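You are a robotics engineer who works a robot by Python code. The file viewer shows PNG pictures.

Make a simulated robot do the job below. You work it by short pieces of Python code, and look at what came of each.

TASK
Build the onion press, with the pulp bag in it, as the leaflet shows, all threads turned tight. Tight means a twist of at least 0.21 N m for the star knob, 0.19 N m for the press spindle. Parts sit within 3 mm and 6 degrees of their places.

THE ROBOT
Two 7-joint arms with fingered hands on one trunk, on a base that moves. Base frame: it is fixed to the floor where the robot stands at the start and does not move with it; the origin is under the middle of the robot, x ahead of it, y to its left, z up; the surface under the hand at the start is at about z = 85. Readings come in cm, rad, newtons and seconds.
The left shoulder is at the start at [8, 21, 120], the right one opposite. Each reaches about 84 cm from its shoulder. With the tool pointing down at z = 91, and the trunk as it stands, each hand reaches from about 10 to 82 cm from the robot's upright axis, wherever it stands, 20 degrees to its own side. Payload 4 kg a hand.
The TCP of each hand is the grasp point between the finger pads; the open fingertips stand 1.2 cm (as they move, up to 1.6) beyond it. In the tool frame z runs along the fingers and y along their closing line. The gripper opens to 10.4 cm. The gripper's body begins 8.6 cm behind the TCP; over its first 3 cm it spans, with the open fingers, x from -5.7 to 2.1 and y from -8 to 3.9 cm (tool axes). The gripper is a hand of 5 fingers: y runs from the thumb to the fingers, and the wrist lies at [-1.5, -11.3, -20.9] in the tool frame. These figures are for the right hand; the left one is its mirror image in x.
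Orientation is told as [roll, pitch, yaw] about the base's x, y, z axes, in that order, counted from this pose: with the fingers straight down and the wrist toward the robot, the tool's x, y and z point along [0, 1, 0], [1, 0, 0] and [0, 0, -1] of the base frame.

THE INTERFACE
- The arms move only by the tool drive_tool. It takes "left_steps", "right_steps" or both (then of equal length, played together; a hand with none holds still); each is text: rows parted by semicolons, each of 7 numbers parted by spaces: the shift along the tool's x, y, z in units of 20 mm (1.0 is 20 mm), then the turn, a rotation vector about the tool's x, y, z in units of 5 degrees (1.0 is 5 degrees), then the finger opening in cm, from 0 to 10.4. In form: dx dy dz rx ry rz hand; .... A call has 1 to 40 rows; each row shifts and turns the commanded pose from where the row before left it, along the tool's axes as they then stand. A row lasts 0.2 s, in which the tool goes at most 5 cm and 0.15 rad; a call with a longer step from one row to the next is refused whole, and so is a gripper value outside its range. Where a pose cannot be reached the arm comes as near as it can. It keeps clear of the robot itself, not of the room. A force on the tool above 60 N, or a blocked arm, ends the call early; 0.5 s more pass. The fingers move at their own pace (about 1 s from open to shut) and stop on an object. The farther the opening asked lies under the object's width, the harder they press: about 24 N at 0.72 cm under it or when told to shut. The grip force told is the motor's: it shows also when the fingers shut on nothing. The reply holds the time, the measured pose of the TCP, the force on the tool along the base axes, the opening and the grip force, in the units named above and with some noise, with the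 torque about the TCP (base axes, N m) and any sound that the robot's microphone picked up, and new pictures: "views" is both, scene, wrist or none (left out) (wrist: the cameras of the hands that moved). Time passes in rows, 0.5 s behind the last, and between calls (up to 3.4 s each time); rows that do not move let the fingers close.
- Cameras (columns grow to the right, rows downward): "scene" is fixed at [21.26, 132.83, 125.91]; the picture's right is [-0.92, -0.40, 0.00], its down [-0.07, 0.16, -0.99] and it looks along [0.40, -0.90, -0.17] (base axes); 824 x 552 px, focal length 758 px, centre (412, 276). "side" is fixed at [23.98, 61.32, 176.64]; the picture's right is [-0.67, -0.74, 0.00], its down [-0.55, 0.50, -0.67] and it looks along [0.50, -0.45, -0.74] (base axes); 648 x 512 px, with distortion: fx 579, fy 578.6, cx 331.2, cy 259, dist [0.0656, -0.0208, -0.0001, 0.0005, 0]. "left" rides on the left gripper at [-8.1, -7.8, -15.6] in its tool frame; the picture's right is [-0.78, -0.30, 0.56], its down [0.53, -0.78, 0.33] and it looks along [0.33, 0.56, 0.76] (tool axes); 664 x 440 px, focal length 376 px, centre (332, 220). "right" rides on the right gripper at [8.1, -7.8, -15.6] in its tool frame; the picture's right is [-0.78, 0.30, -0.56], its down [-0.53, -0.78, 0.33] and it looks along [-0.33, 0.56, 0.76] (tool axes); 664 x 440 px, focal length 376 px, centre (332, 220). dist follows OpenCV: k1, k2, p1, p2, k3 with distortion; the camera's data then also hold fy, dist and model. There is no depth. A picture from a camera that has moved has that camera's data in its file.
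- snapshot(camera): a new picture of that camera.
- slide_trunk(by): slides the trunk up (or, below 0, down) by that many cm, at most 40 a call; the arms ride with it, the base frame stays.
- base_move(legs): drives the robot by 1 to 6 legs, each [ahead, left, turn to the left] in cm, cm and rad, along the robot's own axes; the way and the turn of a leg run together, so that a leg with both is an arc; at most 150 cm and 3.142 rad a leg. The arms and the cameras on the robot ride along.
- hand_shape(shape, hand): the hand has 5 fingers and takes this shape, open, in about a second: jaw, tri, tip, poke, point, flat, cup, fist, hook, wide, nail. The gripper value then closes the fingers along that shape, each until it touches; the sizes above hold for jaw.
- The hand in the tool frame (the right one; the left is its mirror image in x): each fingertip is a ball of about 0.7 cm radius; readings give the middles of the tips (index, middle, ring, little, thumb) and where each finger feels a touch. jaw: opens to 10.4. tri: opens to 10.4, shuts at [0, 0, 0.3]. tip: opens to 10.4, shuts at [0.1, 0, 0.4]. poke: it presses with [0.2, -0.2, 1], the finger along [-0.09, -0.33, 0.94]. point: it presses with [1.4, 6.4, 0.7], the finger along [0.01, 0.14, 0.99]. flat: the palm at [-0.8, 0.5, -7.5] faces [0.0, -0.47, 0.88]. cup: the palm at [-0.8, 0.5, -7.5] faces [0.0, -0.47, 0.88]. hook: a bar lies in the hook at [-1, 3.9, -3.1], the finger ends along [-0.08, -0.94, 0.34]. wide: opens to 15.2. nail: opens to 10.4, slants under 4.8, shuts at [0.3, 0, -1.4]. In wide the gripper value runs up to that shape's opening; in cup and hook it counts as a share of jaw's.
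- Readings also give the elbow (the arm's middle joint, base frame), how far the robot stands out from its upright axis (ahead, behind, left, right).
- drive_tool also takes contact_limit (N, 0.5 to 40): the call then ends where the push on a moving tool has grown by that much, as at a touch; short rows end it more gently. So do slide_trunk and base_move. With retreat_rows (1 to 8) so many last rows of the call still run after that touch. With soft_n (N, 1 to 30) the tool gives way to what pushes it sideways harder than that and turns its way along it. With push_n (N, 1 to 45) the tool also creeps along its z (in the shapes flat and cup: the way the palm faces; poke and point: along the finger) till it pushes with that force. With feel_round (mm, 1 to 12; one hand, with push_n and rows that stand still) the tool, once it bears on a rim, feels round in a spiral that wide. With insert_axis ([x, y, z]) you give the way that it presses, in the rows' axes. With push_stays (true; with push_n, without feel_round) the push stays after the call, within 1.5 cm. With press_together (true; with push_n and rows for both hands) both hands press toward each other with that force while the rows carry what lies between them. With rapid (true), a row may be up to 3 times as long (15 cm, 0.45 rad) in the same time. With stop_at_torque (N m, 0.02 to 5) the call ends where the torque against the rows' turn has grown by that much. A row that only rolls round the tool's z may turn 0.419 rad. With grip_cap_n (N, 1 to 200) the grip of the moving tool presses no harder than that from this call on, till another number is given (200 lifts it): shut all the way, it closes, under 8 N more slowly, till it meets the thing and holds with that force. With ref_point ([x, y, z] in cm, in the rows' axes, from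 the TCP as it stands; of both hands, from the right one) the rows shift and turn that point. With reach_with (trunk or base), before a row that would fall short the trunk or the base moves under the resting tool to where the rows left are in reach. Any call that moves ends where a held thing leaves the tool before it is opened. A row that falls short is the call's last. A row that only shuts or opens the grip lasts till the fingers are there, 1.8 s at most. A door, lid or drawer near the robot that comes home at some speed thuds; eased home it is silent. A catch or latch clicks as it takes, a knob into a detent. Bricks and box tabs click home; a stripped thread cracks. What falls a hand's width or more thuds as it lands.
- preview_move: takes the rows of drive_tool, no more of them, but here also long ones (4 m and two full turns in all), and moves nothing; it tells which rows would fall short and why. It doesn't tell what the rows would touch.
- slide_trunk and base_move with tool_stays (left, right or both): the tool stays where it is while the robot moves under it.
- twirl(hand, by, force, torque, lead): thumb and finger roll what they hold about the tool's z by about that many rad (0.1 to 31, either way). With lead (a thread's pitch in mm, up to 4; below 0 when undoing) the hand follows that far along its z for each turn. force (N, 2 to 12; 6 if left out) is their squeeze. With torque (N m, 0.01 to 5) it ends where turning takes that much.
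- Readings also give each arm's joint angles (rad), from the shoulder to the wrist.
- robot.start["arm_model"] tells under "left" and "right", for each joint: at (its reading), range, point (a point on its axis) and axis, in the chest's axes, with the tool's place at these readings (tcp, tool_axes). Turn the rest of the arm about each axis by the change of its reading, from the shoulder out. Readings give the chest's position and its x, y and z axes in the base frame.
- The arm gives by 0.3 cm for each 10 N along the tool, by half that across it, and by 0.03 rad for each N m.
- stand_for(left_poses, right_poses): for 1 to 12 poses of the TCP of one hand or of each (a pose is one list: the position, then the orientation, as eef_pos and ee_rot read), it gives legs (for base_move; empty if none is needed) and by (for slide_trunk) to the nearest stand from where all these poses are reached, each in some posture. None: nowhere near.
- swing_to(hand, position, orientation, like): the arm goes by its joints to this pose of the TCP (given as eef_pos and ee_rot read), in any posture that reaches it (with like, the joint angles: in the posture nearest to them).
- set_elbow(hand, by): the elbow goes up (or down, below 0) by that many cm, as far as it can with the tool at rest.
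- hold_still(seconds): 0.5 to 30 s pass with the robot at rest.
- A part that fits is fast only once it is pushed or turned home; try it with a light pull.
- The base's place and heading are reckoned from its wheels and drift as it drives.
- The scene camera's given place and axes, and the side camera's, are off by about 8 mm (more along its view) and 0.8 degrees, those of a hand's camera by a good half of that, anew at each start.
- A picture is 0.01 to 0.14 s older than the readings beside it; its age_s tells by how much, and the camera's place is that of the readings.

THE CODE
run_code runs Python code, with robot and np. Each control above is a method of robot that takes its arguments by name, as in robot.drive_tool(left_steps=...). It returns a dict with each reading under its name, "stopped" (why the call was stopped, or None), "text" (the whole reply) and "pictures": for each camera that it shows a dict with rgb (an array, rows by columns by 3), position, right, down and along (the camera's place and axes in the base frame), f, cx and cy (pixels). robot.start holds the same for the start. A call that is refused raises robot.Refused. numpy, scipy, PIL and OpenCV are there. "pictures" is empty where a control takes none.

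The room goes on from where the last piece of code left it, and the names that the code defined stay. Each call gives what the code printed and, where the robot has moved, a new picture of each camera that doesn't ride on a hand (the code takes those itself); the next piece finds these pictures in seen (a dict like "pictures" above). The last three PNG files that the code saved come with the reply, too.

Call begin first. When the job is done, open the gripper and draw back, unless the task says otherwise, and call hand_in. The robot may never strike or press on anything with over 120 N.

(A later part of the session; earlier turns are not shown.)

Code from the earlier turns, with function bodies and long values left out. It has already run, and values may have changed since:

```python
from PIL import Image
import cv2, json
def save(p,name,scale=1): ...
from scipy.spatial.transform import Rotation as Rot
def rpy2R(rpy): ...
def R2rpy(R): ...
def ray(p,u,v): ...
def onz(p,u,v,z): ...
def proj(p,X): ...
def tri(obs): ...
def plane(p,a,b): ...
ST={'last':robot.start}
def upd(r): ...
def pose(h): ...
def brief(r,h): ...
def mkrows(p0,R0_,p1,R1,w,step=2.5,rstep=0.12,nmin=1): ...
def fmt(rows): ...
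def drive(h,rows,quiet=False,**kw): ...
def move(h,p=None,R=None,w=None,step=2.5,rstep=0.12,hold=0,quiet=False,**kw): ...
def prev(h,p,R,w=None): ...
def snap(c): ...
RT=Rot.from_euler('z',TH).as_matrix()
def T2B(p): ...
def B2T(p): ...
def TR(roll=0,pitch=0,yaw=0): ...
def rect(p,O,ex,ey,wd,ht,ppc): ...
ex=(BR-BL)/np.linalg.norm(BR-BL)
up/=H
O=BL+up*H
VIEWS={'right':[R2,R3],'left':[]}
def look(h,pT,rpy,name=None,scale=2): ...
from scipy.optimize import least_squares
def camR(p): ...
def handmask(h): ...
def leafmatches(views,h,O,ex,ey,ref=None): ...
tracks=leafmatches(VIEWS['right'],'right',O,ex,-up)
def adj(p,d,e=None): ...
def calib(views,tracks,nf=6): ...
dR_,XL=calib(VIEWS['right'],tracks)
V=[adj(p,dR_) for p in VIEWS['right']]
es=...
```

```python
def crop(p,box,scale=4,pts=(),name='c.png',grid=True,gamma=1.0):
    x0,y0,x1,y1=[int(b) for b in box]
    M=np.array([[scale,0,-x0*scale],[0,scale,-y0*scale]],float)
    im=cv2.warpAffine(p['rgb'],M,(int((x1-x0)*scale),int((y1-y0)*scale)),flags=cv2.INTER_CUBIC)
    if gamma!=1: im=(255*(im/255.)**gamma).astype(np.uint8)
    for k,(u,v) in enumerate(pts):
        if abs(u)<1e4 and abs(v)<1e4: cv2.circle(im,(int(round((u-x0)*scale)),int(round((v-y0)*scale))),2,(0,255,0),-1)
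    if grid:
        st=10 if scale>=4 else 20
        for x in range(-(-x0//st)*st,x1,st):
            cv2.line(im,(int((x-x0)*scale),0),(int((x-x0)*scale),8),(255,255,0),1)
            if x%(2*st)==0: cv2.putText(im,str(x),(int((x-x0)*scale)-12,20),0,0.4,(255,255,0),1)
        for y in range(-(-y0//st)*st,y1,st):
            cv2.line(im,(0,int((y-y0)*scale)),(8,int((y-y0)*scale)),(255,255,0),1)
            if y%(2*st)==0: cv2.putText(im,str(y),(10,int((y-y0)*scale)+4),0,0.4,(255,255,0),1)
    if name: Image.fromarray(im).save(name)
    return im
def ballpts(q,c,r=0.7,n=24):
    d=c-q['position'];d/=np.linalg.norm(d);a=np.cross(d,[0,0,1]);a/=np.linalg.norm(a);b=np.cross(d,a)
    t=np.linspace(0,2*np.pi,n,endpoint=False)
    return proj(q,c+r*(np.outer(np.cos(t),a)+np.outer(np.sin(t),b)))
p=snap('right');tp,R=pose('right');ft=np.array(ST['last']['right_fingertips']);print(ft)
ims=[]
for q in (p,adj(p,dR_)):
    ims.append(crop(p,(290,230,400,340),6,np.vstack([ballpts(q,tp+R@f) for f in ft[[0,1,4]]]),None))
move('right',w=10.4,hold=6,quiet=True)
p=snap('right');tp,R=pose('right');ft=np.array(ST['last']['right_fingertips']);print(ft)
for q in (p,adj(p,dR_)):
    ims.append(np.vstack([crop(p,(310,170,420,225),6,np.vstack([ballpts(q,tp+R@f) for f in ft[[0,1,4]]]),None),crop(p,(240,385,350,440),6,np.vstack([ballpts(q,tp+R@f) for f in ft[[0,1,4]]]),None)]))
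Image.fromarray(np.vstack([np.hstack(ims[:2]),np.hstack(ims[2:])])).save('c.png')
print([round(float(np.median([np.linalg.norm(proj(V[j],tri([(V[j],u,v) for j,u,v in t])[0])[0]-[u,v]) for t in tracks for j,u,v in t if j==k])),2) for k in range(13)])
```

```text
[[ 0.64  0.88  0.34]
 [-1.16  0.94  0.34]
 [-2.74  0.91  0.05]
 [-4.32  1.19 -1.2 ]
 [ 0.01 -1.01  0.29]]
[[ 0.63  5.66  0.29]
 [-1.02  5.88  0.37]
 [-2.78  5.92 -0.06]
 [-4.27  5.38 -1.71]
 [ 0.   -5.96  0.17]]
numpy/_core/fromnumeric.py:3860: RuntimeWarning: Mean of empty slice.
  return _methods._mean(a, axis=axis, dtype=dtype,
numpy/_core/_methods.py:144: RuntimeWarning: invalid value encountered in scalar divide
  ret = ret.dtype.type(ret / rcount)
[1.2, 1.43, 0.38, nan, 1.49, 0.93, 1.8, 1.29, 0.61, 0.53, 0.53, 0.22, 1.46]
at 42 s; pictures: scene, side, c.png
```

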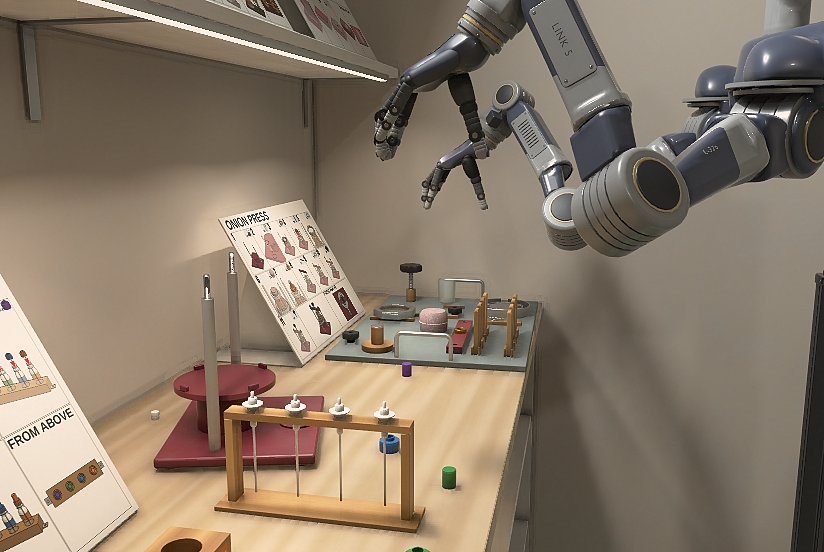

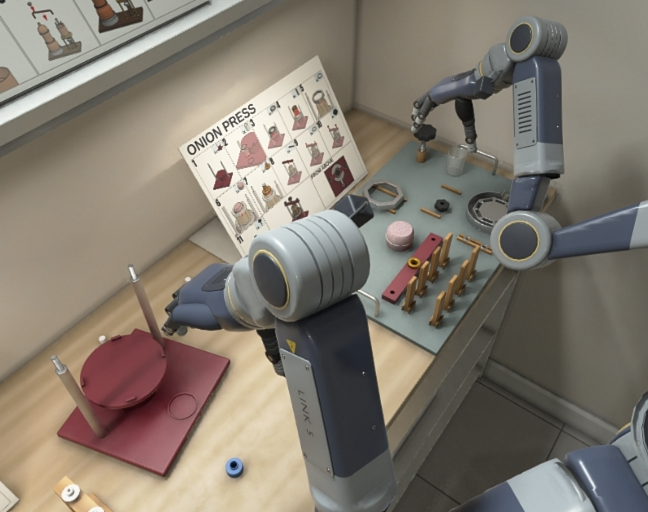

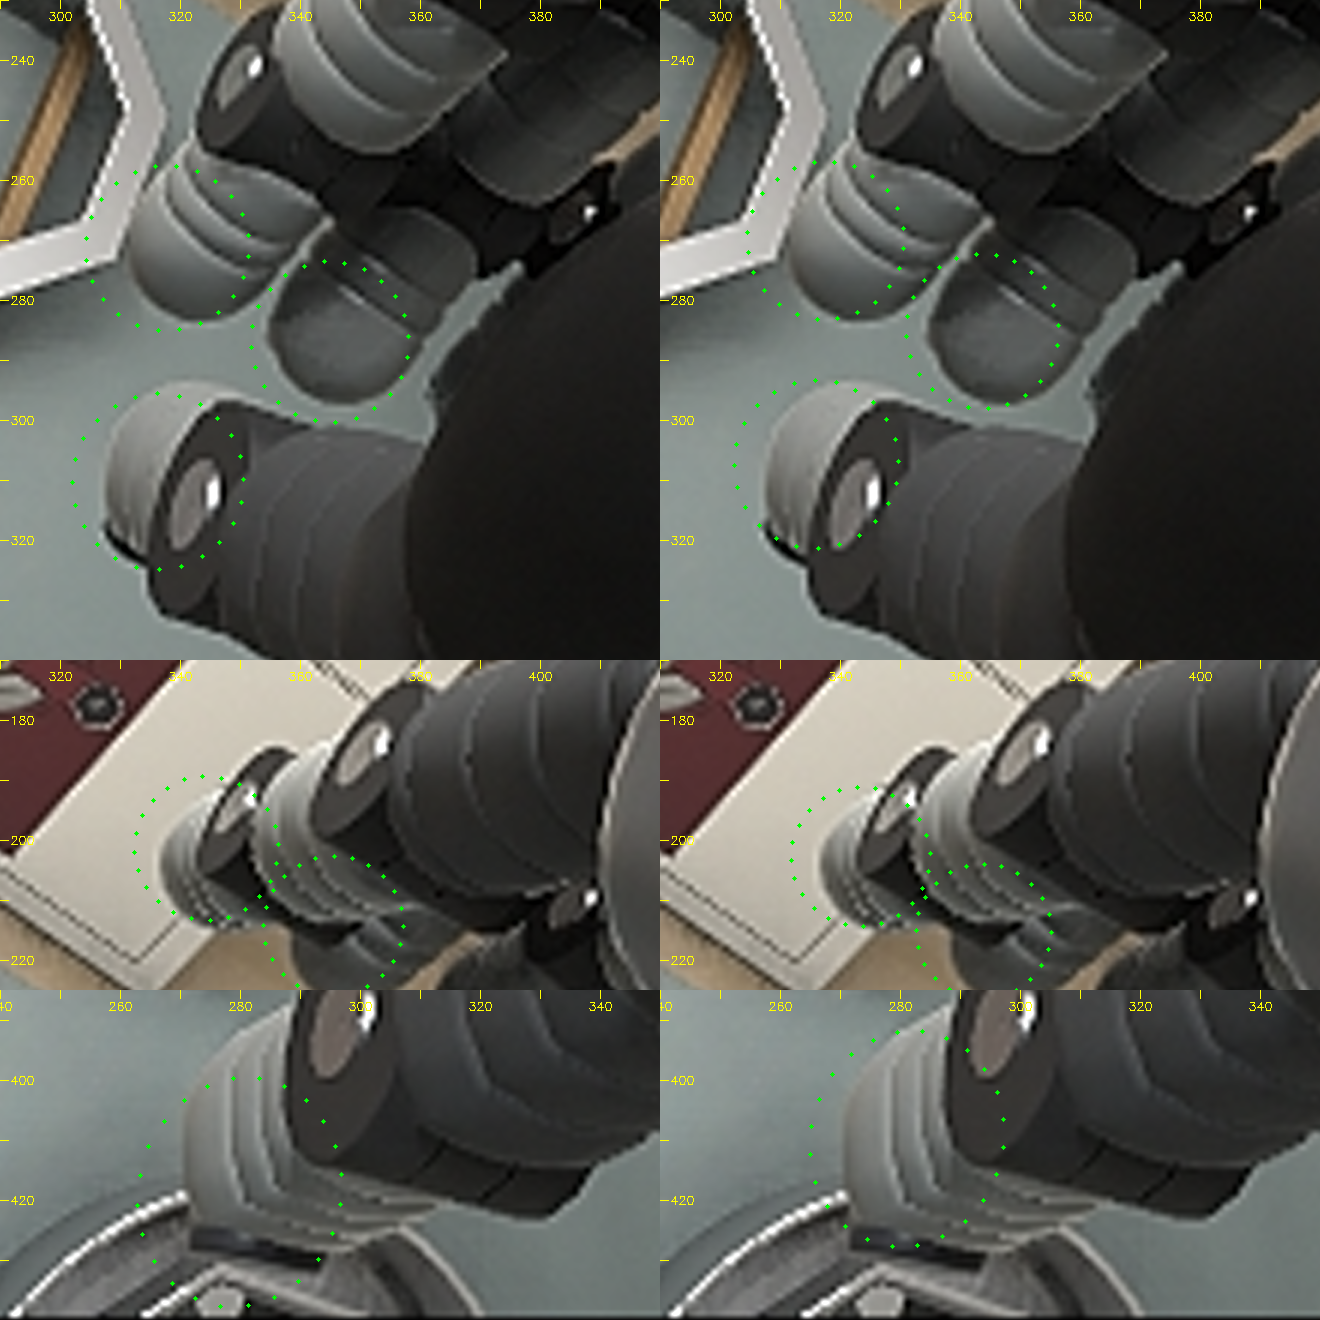

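```python
offs=[];rots=[]
for p in VIEWS['right'][2:]+[dict(p,tcp=tp,R=R)]:
    offs.append(p['R'].T@(np.array(p['position'])-p['tcp']));rots.append(Rot.from_matrix(p['R'].T@camR(p)))
    print(offs[-1].round(3).tolist(),(rots[0].inv()*rots[-1]).as_rotvec().round(4).tolist(),p['age_s'])
om=np.mean(offs,0);Rm=Rot.concatenate(rots).mean().as_matrix()
V2=[]
for p in VIEWS['right']:
    q=dict(p)
    if 'R' in p:
        q['position']=p['tcp']+p['R']@om;q['right'],q['down'],q['along']=(p['R']@Rm).T
    V2.append(q)
tr2=[[o for o in t if o[0]>=2] for t in tracks];tr2=[t for t in tr2 if len(t)>=3]
calib(V2,tr2);calib(VIEWS['right'],tr2);
```

```text
[8.158, -7.839, -15.499] [0.0, 0.0, 0.0] 0.029
[8.147, -7.707, -15.467] [0.0, -0.0047, -0.005] 0.047
[8.183, -7.802, -15.46] [-0.0011, -0.0041, -0.0012] 0.032
[8.03, -7.669, -15.532] [0.0011, -0.0007, -0.0039] 0.034
[8.042, -7.788, -15.624] [0.003, -0.0041, -0.0014] 0.052
[8.232, -7.648, -15.404] [-0.0016, -0.0017, -0.004] 0.037
[8.006, -7.642, -15.427] [-0.001, -0.0039, -0.0022] 0.039
[8.146, -7.738, -15.447] [-0.0008, -0.0036, -0.0032] 0.023
[7.981, -7.893, -15.451] [0.0006, -0.0037, -0.0002] 0.025
[8.025, -7.694, -15.479] [-0.0003, -0.0042, -0.002] 0.043
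[7.949, -7.617, -15.65] [0.0008, -0.0015, -0.0036] 0.045
[7.963, -7.634, -15.63] [0.0014, -0.0006, -0.003] 0.031
rms 0.16927480811783593 0.032520493680252116 d [-0.021, -0.0883, -0.9529, 0.0008, -0.0015, -0.0] sd [0.0552, 0.0575, 0.0753, 0.0015, 0.0015, 0.0017]
[0.0166, 0.0085, 0.0157, 0.0009, 0.0004, 0.0006]
rms 0.16954223235203783 0.03388621815960846 d [0.1526, -0.1041, -0.856, -0.0016, -0.0052, -0.0002] sd [0.0559, 0.0581, 0.0755, 0.0015, 0.0015, 0.0017]
[0.019, 0.0075, 0.0176, 0.0008, 0.0014, 0.0008]
at 42 s; pictures: none, as the robot has not moved
```

```python
def blend(p,al,om,Rm):
    q=dict(p)
    if 'R' in p:
        q['position']=al*(p['tcp']+p['R']@om)+(1-al)*np.array(p['position'])
        C=camR(p);rv=Rot.from_matrix(C.T@p['R']@Rm).as_rotvec()
        q['right'],q['down'],q['along']=(Rot.from_matrix(C).as_matrix()@Rot.from_rotvec(al*rv).as_matrix()).T
    return q
def calib0(views,tracks,nf=6):
    vi=np.array([o[0] for t in tracks for o in t]);ti=np.array([k for k,t in enumerate(tracks) for o in t]);uv=np.array([o[1:] for t in tracks for o in t])
    def f(x):
        qs=[adj(p,x[:nf]) for i,p in enumerate(views)]
        P=np.array([q['position'] for q in qs])[vi];C=np.array([camR(q) for q in qs])[vi];F=qs[0]['f']
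        d=np.einsum('nij,nj->ni',C,np.c_[(uv-[332,220])/F,np.ones(len(uv))]);d/=np.linalg.norm(d,axis=1)[:,None]
        M=np.eye(3)-d[:,:,None]*d[:,None,:];A=np.zeros((len(tracks),3,3));b=np.zeros((len(tracks),3))
        np.add.at(A,ti,M);np.add.at(b,ti,np.einsum('nij,nj->ni',M,P));X=np.linalg.solve(A,b[...,None])[...,0]
        c=np.einsum('nji,nj->ni',C,X[ti]-P);return (c[:,:2]/c[:,2:]*F+[332,220]-uv).ravel()
    s=least_squares(f,np.zeros(nf),x_scale='jac',loss='soft_l1');print(np.sqrt(np.mean(s.fun**2)).round(3),s.x.round(4).tolist());return s.x
for al in (0,0.3,0.5,0.7,1,1.2):
    print(al,end=' ');calib0([blend(p,al,om,Rm) for p in VIEWS['right']],tr2)
print(om,Rm.round(4).tolist())
```

```text
0 0.565 [0.2804, -0.5779, -0.9315, -0.0107, -0.0068, -0.0043]
0.3 0.409 [0.134, -0.4626, -0.9654, -0.0078, -0.0037, -0.0019]
0.5 0.32 [0.0358, -0.3936, -0.9843, -0.006, -0.0016, -0.0004]
0.7 0.259 [-0.0628, -0.3319, -1.0015, -0.0044, 0.0005, 0.001]
1 0.262 [-0.2117, -0.2424, -1.0292, -0.002, 0.0038, 0.0033]
1.2 0.326 [-0.3115, -0.1782, -1.0494, -0.0002, 0.006, 0.0049]
[  8.07  -7.72 -15.51] [[-0.7762, -0.5348, -0.334], [0.2962, -0.7769, 0.5556], [-0.5566, 0.3324, 0.7614]]
at 42 s; pictures: none, as the robot has not moved
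```

```python
MOUNT={'right':(om,Rm)};CAL={}
ftobs=[([0.64,0.88,0.34],(322.5,272)),([-1.16,0.94,0.34],(346,286)),([0.01,-1.01,0.29],(320,306)),([0.63,5.66,0.29],(346.5,204)),([0,-5.96,0.17],(285,411))]
def calib1(views,tracks,h,ftobs):
    om,Rm=MOUNT[h]
    vi=np.array([o[0] for t in tracks for o in t]);ti=np.array([k for k,t in enumerate(tracks) for o in t]);uv=np.array([o[1:] for t in tracks for o in t]);nv=len(views)
    p0=dict(position=om,right=Rm[:,0],down=Rm[:,1],along=Rm[:,2],f=376.1,cx=332,cy=220)
    def f(x):
        qs=[adj(p,x[:6],x[6+6*i:12+6*i]) for i,p in enumerate(views)]
        P=np.array([q['position'] for q in qs])[vi];C=np.array([camR(q) for q in qs])[vi];F=qs[0]['f']
        d=np.einsum('nij,nj->ni',C,np.c_[(uv-[332,220])/F,np.ones(len(uv))]);d/=np.linalg.norm(d,axis=1)[:,None]
        M=np.eye(3)-d[:,:,None]*d[:,None,:];A=np.zeros((len(tracks),3,3));b=np.zeros((len(tracks),3))
        np.add.at(A,ti,M);np.add.at(b,ti,np.einsum('nij,nj->ni',M,P));X=np.linalg.solve(A,b[...,None])[...,0]
        c=np.einsum('nji,nj->ni',C,X[ti]-P);e=(c[:,:2]/c[:,2:]*F+[332,220]-uv).ravel()/0.2
        e=np.sign(e)*np.sqrt(2*(np.sqrt(1+e*e)-1))
        q=adj(p0,x[:6]);ef=np.array([proj(q,a)[0]-b for a,b in ftobs]).ravel()/2 if ftobs else []
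        return np.r_[ef,e,(x[6:].reshape(-1,6)/np.array([.02,.02,.02,.0007,.0007,.0007])).ravel(),x[:3]/0.5,x[3:6]/0.008]
    s=least_squares(f,np.zeros(6+6*nv),x_scale='jac');cov=np.linalg.inv(s.jac.T@s.jac)
    print(s.x[:6].round(4).tolist(),np.sqrt(np.diag(cov))[:6].round(4).tolist(),2*s.fun[:10],s.x[6:].reshape(-1,6).std(0).round(4).tolist());return s.x[:6]
CAL['right']=calib1([blend(p,0.9,om,Rm) for p in VIEWS['right']],tr2,'right',ftobs)
def fix(p,h): return adj(blend(p,0.9,*MOUNT[h]),CAL[h])
V=[fix(p,'right') for p in VIEWS['right']]
print('holes',tri([(V[4],48/2-.25,353/2-.25),(V[5],277/2-.25,510/2-.25),(V[10],24/2-.25,207/2-.25)]),tri([(V[4],452/2-.25,557/2-.25),(V[5],604/2-.25,669/2-.25),(V[10],181/2-.25,587/2-.25),(V[3],95/2-.25,361/2-.25)]))
def ortho(p,c,z,size,ppc=40,name=None,RF=None,grid=1,gamma=1,marks=()):
    # picture: up = +a, left = +b ; c centre in frame RF (default table)
    RF=RT if RF is None else RF
    sa,sb=(size,size) if np.isscalar(size) else size
    O=RF@np.array([c[0]+sa/2,c[1]+sb/2,z])
    im=rect(p,O,-RF[:,1],-RF[:,0],sb,sa,ppc).copy()
    if gamma!=1: im=(255*(im/255.)**gamma).astype(np.uint8)
    if grid:
        for a in np.arange(np.ceil((c[0]-sa/2)/grid)*grid,c[0]+sa/2,grid):
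            y=int(round((c[0]+sa/2-a)*ppc));cv2.putText(im,'%g'%a,(2,y+4),0,0.4,(255,255,0),1)
            for b in np.arange(np.ceil((c[1]-sb/2)/grid)*grid,c[1]+sb/2,grid):
                x=int(round((c[1]+sb/2-b)*ppc));cv2.circle(im,(x,y),1,(0,255,255),-1)
        for b in np.arange(np.ceil((c[1]-sb/2)/grid)*grid,c[1]+sb/2,grid):
            x=int(round((c[1]+sb/2-b)*ppc));cv2.putText(im,'%g'%b,(x-12,12),0,0.4,(255,255,0),1)
    for a,b in marks:
        cv2.circle(im,(int(round((c[1]+sb/2-b)*ppc)),int(round((c[0]+sa/2-a)*ppc))),1,(0,255,0),-1)
    if name: Image.fromarray(im).save(name)
    return im
def h2(x): return np.array(x)/2-.25
def T3(obs):
    X,e=tri([(V[i],*h2((u,v))) for i,u,v in obs]);return B2T(X),e
print('tray corner',T3([(5,395,138),(8,97,489),(10,443,136)]))
print('leaf BL',T3([(5,333,66),(8,15,435),(10,443,84)]))
print('knob1',T3([(4,394,61),(5,519,237),(8,262,542),(10,481,233)]))
print('knob2',T3([(2,121,731),(3,388,425),(10,378,794)]))
print('plate top',T3([(4,242,46),(5,422,239),(8,82,617),(10,364,142)]))
print('bag top',T3([(3,79,152),(4,451,391),(10,312,428)]))
print('brass',T3([(4,270,463),(5,459,594),(10,99,382)]))
print('washer1',T3([(3,126,546),(4,481,716),(5,638,817),(10,40,786)]))
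print('washer2',T3([(3,49,641),(4,436,804)]))
print('hoop',T3([(2,202,404),(3,432,169),(4,675,353)]))
print('spindle',T3([(2,606,562),(3,770,333)]))
print('pan',T3([(3,350,689),(4,652,834)]))
print('purple',T3([(5,95,248)]+[(5,95,248)]) if 0 else '')
ortho(V[4],(75,-28),86,(42,56),26,'a.png',grid=2);ortho(V[3],(72,-42),86,(42,36),26,'b.png',grid=2);
```

```text
[0.025, -0.1378, -0.9702, 0.0001, -0.0013, 0.0004] [0.0312, 0.0323, 0.0423, 0.0008, 0.0008, 0.0009] [ 0.19 -2.01  2.42 -1.07  1.43  0.89  1.1  -0.86  3.01 -2.81] [0.0174, 0.0091, 0.016, 0.0007, 0.0003, 0.0005]
holes (array([69.56,  3.61, 87.43]), [0.07, 0.04, 0.04]) (array([ 73.76, -13.57,  87.52]), [0.08, 0.05, 0.02, 0.07])
tray corner (array([92.09, -4.06, 86.14]), [0.06, 0.08, 0.02])
leaf BL (array([94.68,  1.28, 85.32]), [0.05, 0.03, 0.08])
knob1 (array([ 89.89, -13.03,  88.09]), [0.1, 0.06, 0.01, 0.07])
knob2 (array([ 73.13, -38.92,  88.15]), [0.02, 0.01, 0.03])
plate top (array([83.4 , -8.99, 90.71]), [0.09, 0.06, 0.02, 0.07])
bag top (array([ 75.26, -24.11,  90.57]), [0.01, 0.02, 0.03])
brass (array([ 69.1 , -19.55,  88.17]), [0.08, 0.05, 0.03])
washer1 (array([ 63.83, -33.31,  86.89]), [0.05, 0.1, 0.08, 0.07])
washer2 (array([ 59.81, -33.24,  87.23]), [0.03, 0.03])
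hoop (array([ 85.77, -33.84,  88.1 ]), [0.07, 0.07, 0.03])
spindle (array([ 86.06, -52.04,  94.45]), [0.05, 0.05])
pan (array([ 62.44, -43.44,  88.39]), [0.09, 0.09])
purple
at 42 s; pictures: a.png, b.png
```

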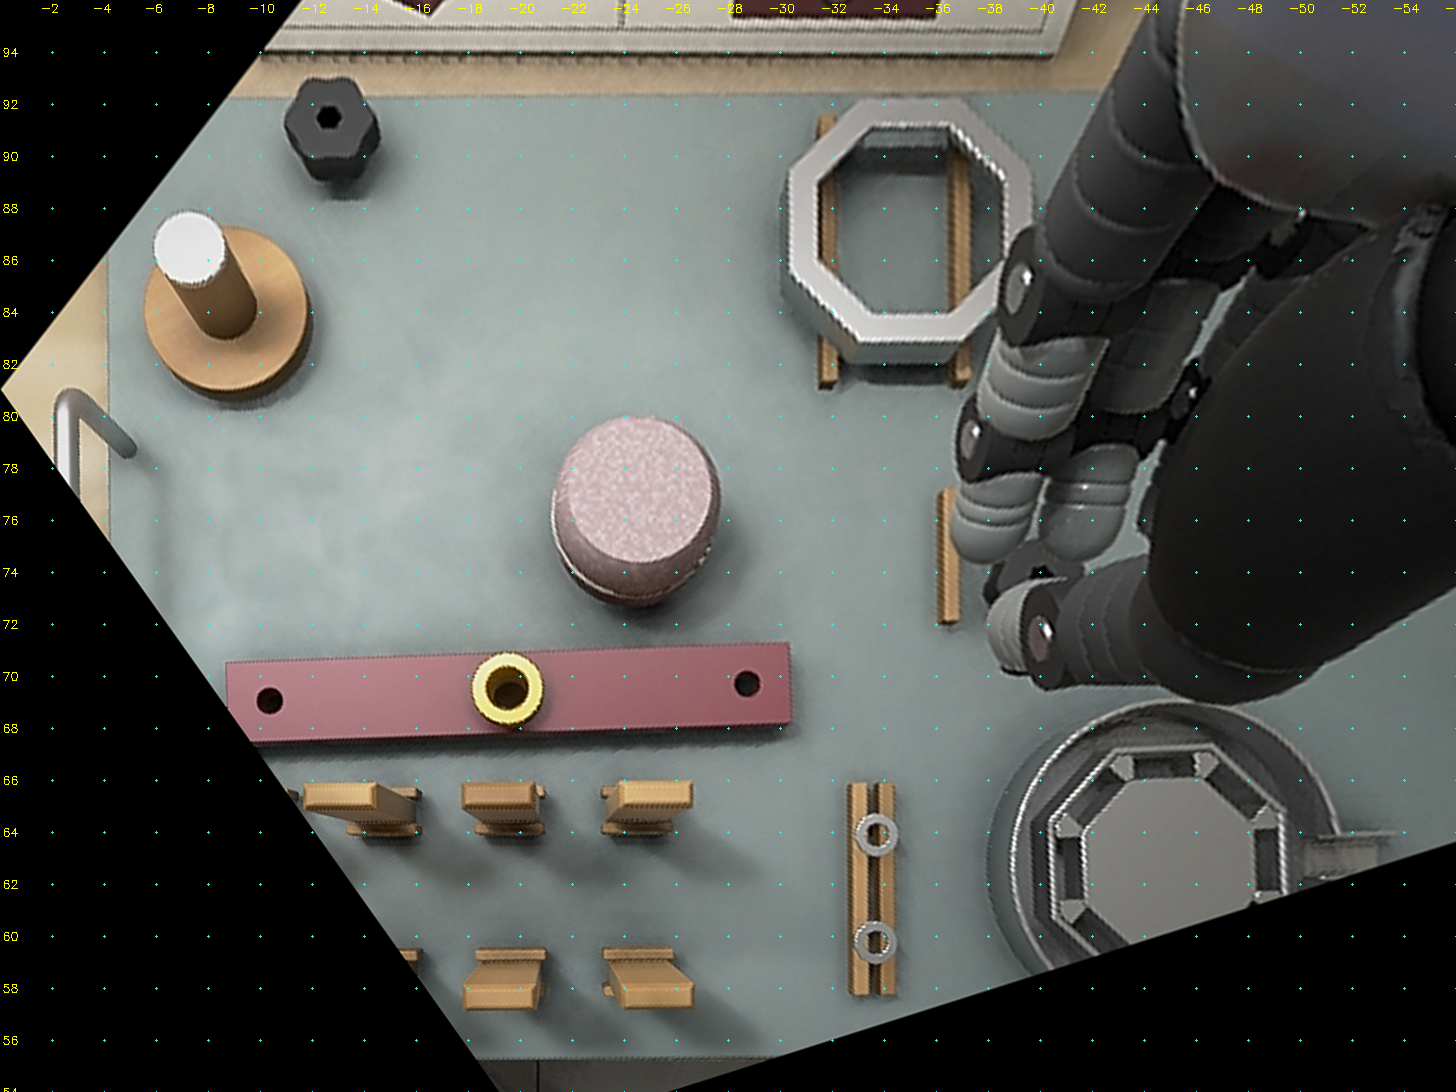

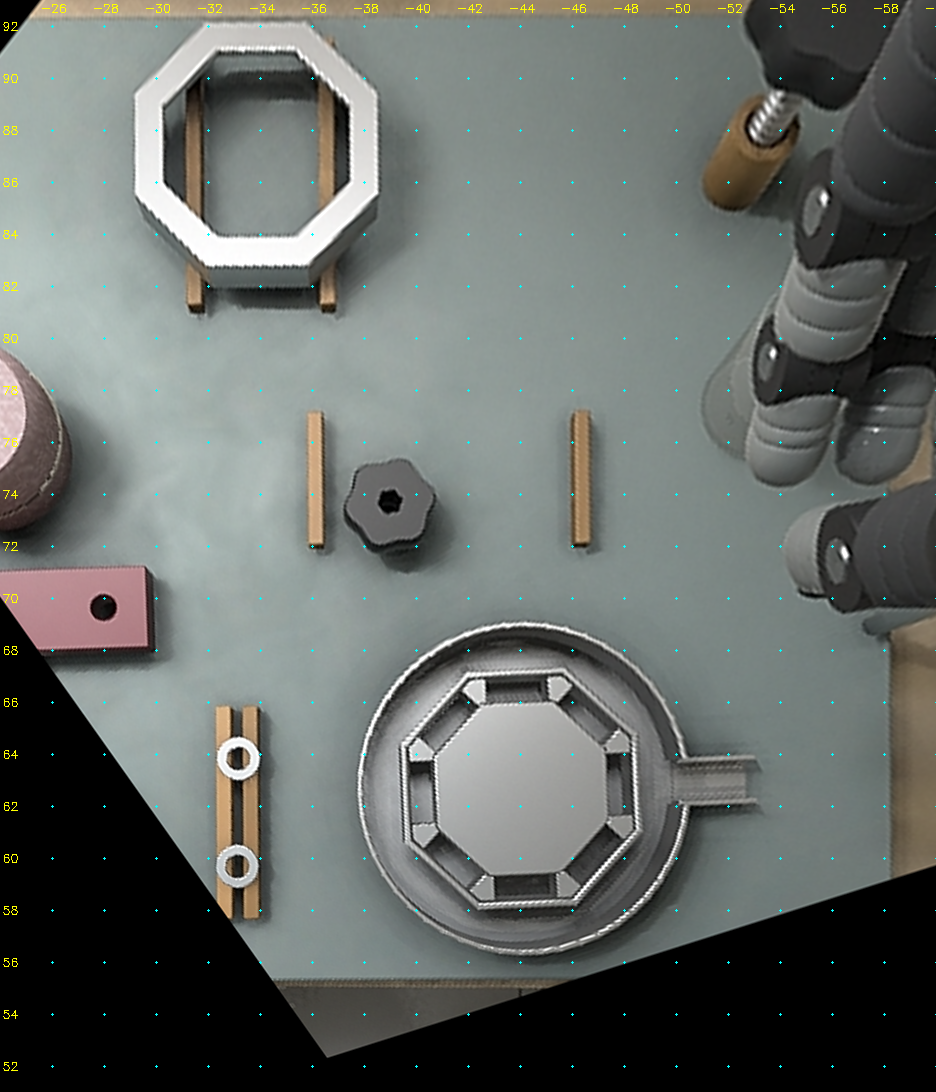

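```python
move('right',T2B([58,-38,112]),TR(0,0,0),w=0.5)
move('left',w=0.5,hold=4,quiet=True)
print(B2T(pose('left')[0]))
look('left',[76,42,116],[0,0,0],'a.png')
look('left',[78,44,112],[0,-0.1,-0.3],'b.png')
look('left',[58,25,110],[0,0.45,0],'c.png')
```

```text
right pos [ 64.4  -25.53 112.06] rot [-0.001, -0.001, 0.21] F [0.0, 0.4, -1.1] T [-0.01, 0.0, 0.03] w 0.97 g 8.2 stop None
   > right joints allow a turn about the tool's z of: [3.491, -1.571]
[ 65.05  31.59 124.07]
0 err 0.18 [-0.  0. -0.] elbow [ 40.87  44.24 118.82]
1 err 0.16 [ 0. -0.  0.] elbow [ 40.    43.92 116.26]
2 err 0.14 [0.01 0.01 0.01] elbow [ 38.21  46.52 121.43]
at 56 s; pictures: scene, side, a.png, b.png, c.png
```

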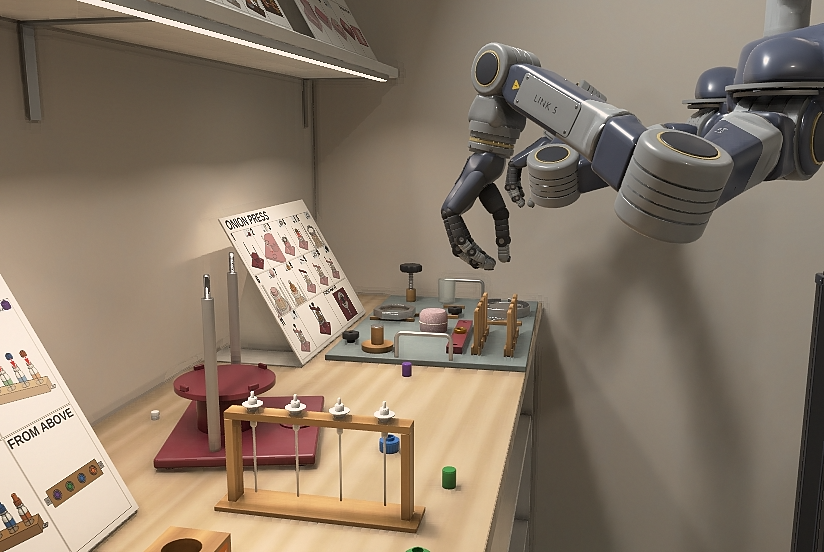

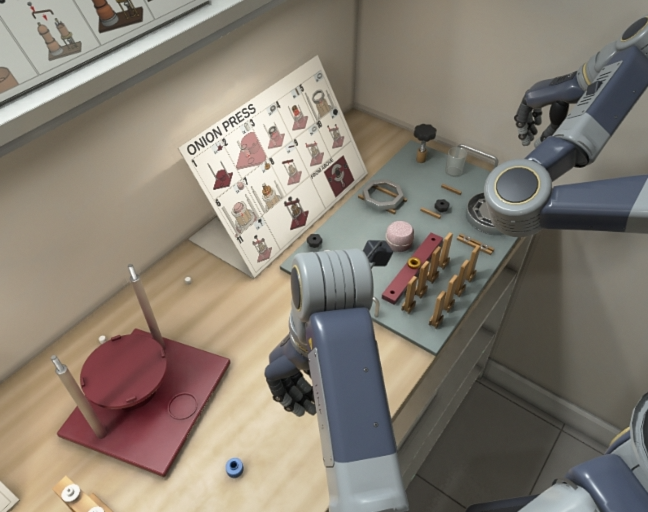

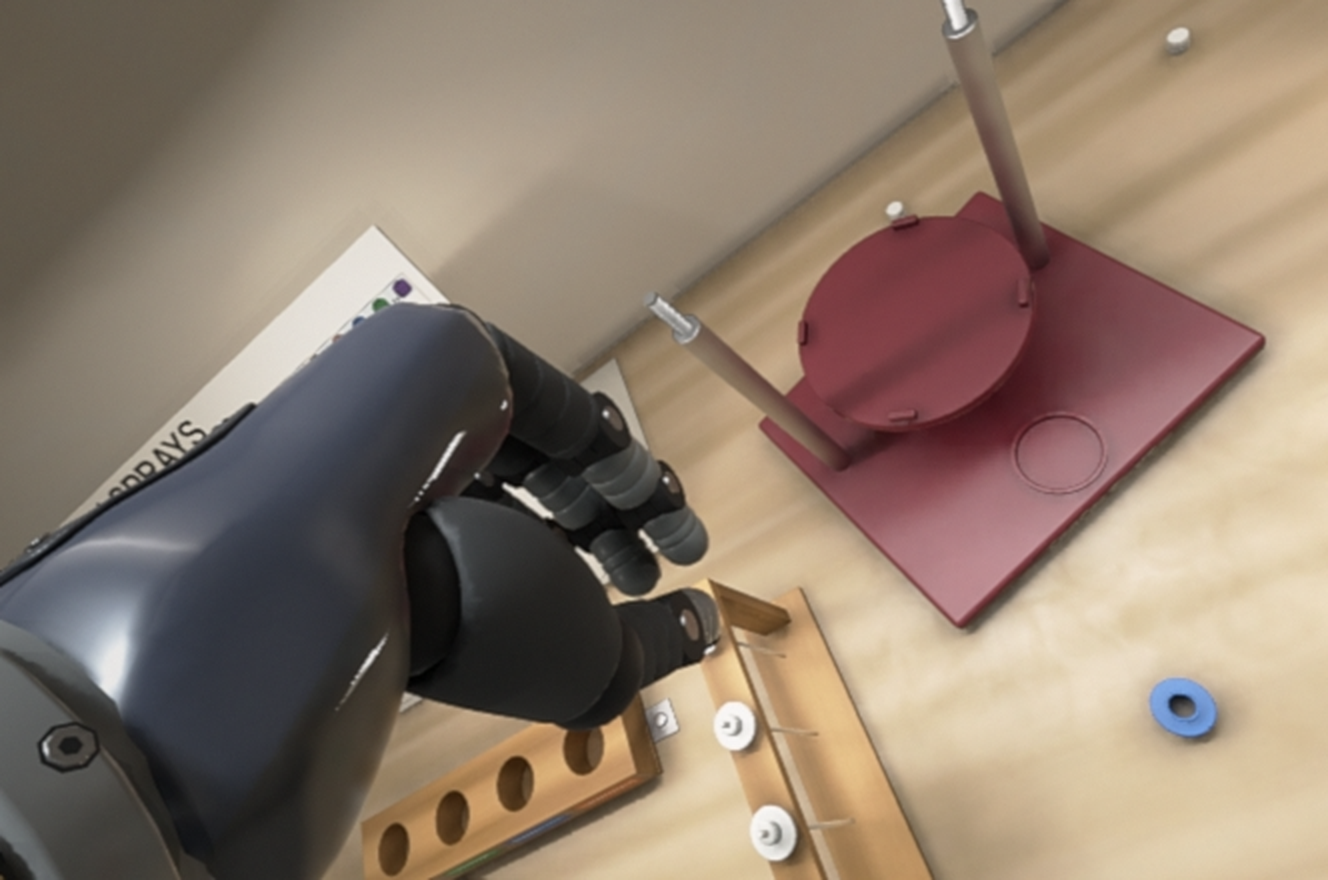

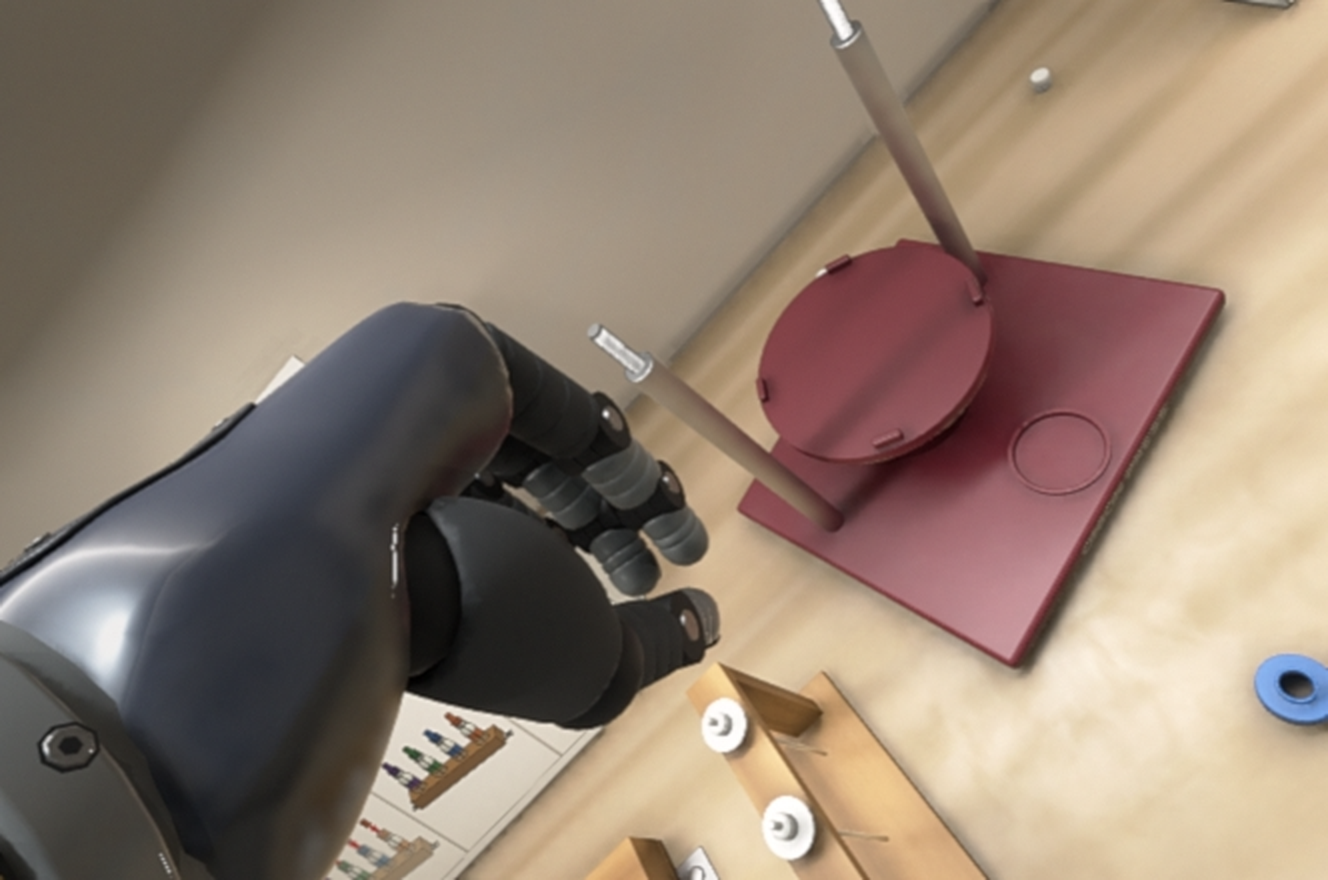

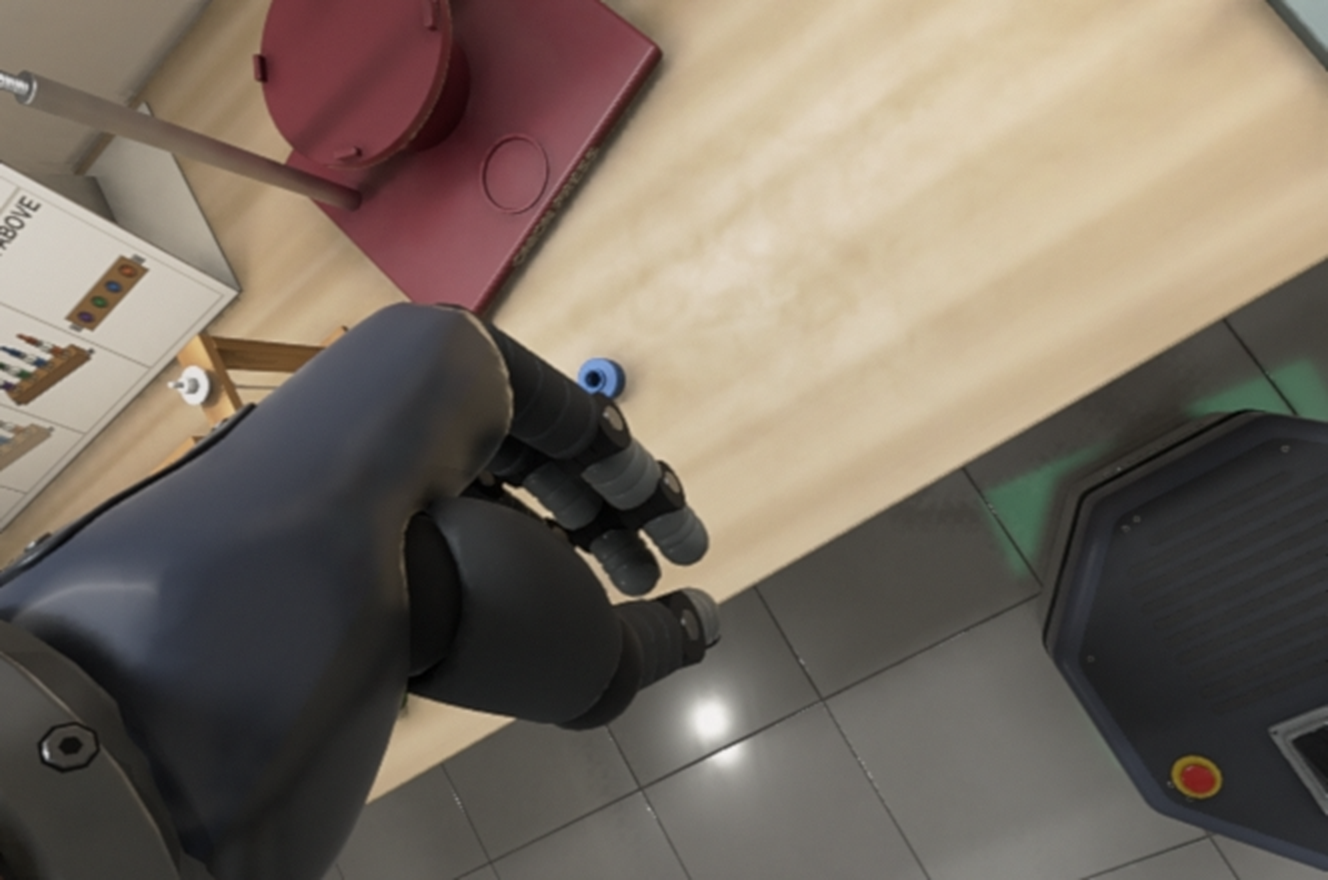

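```python
look('left',[70,10,110],[0,0,0])
look('left',[76,-4,108],[0,-0.2,0],'a.png')
look('left',[76,-8,108],[0,-0.3,-0.6])
look('left',[76,-6,108],[0.3,-0.3,-0.9],'b.png')
look('left',[76,-6,108],[0.4,-0.3,-0.2])
look('left',[76,-4,108],[-0.35,-0.3,-0.3])
look('left',[78,-2,108],[0,-0.65,-0.2])
look('left',[80,-2,108],[0,-0.3,0.25],'c.png')
look('left',[70,-8,108],[0,0.0,-0.3])
look('left',[66,0,112],[0,0.0,-0.7])
```

```text
3 err 0.24 [-0.01 -0.    0.  ] elbow [ 47.39  38.61 123.58]
4 err 0.28 [ 0.01 -0.    0.  ] elbow [ 52.74  26.19 122.97]
5 err 0.24 [ 0.   -0.01 -0.  ] elbow [ 51.34  30.81 121.31]
6 err 0.24 [-0.01  0.01 -0.  ] elbow [ 50.64  32.2  123.33]
7 err 0.10 [-0.02  0.   -0.08] elbow [ 53.02  22.44 123.91]
8 err 0.16 [ 0.01 -0.   -0.  ] elbow [ 48.22  34.86 116.7 ]
9 err 0.21 [ 0.    0.   -0.01] elbow [ 48.1   32.11 113.27]
10 err 0.21 [-0.    0.    0.01] elbow [ 51.97  21.97 116.98]
11 err 0.17 [ 0.   -0.   -0.01] elbow [ 51.88  23.3  117.33]
12 err 0.17 [0.   0.   0.01] elbow [ 49.37  31.75 116.3 ]
at 74 s; pictures: scene, side, a.png, b.png, c.png
```

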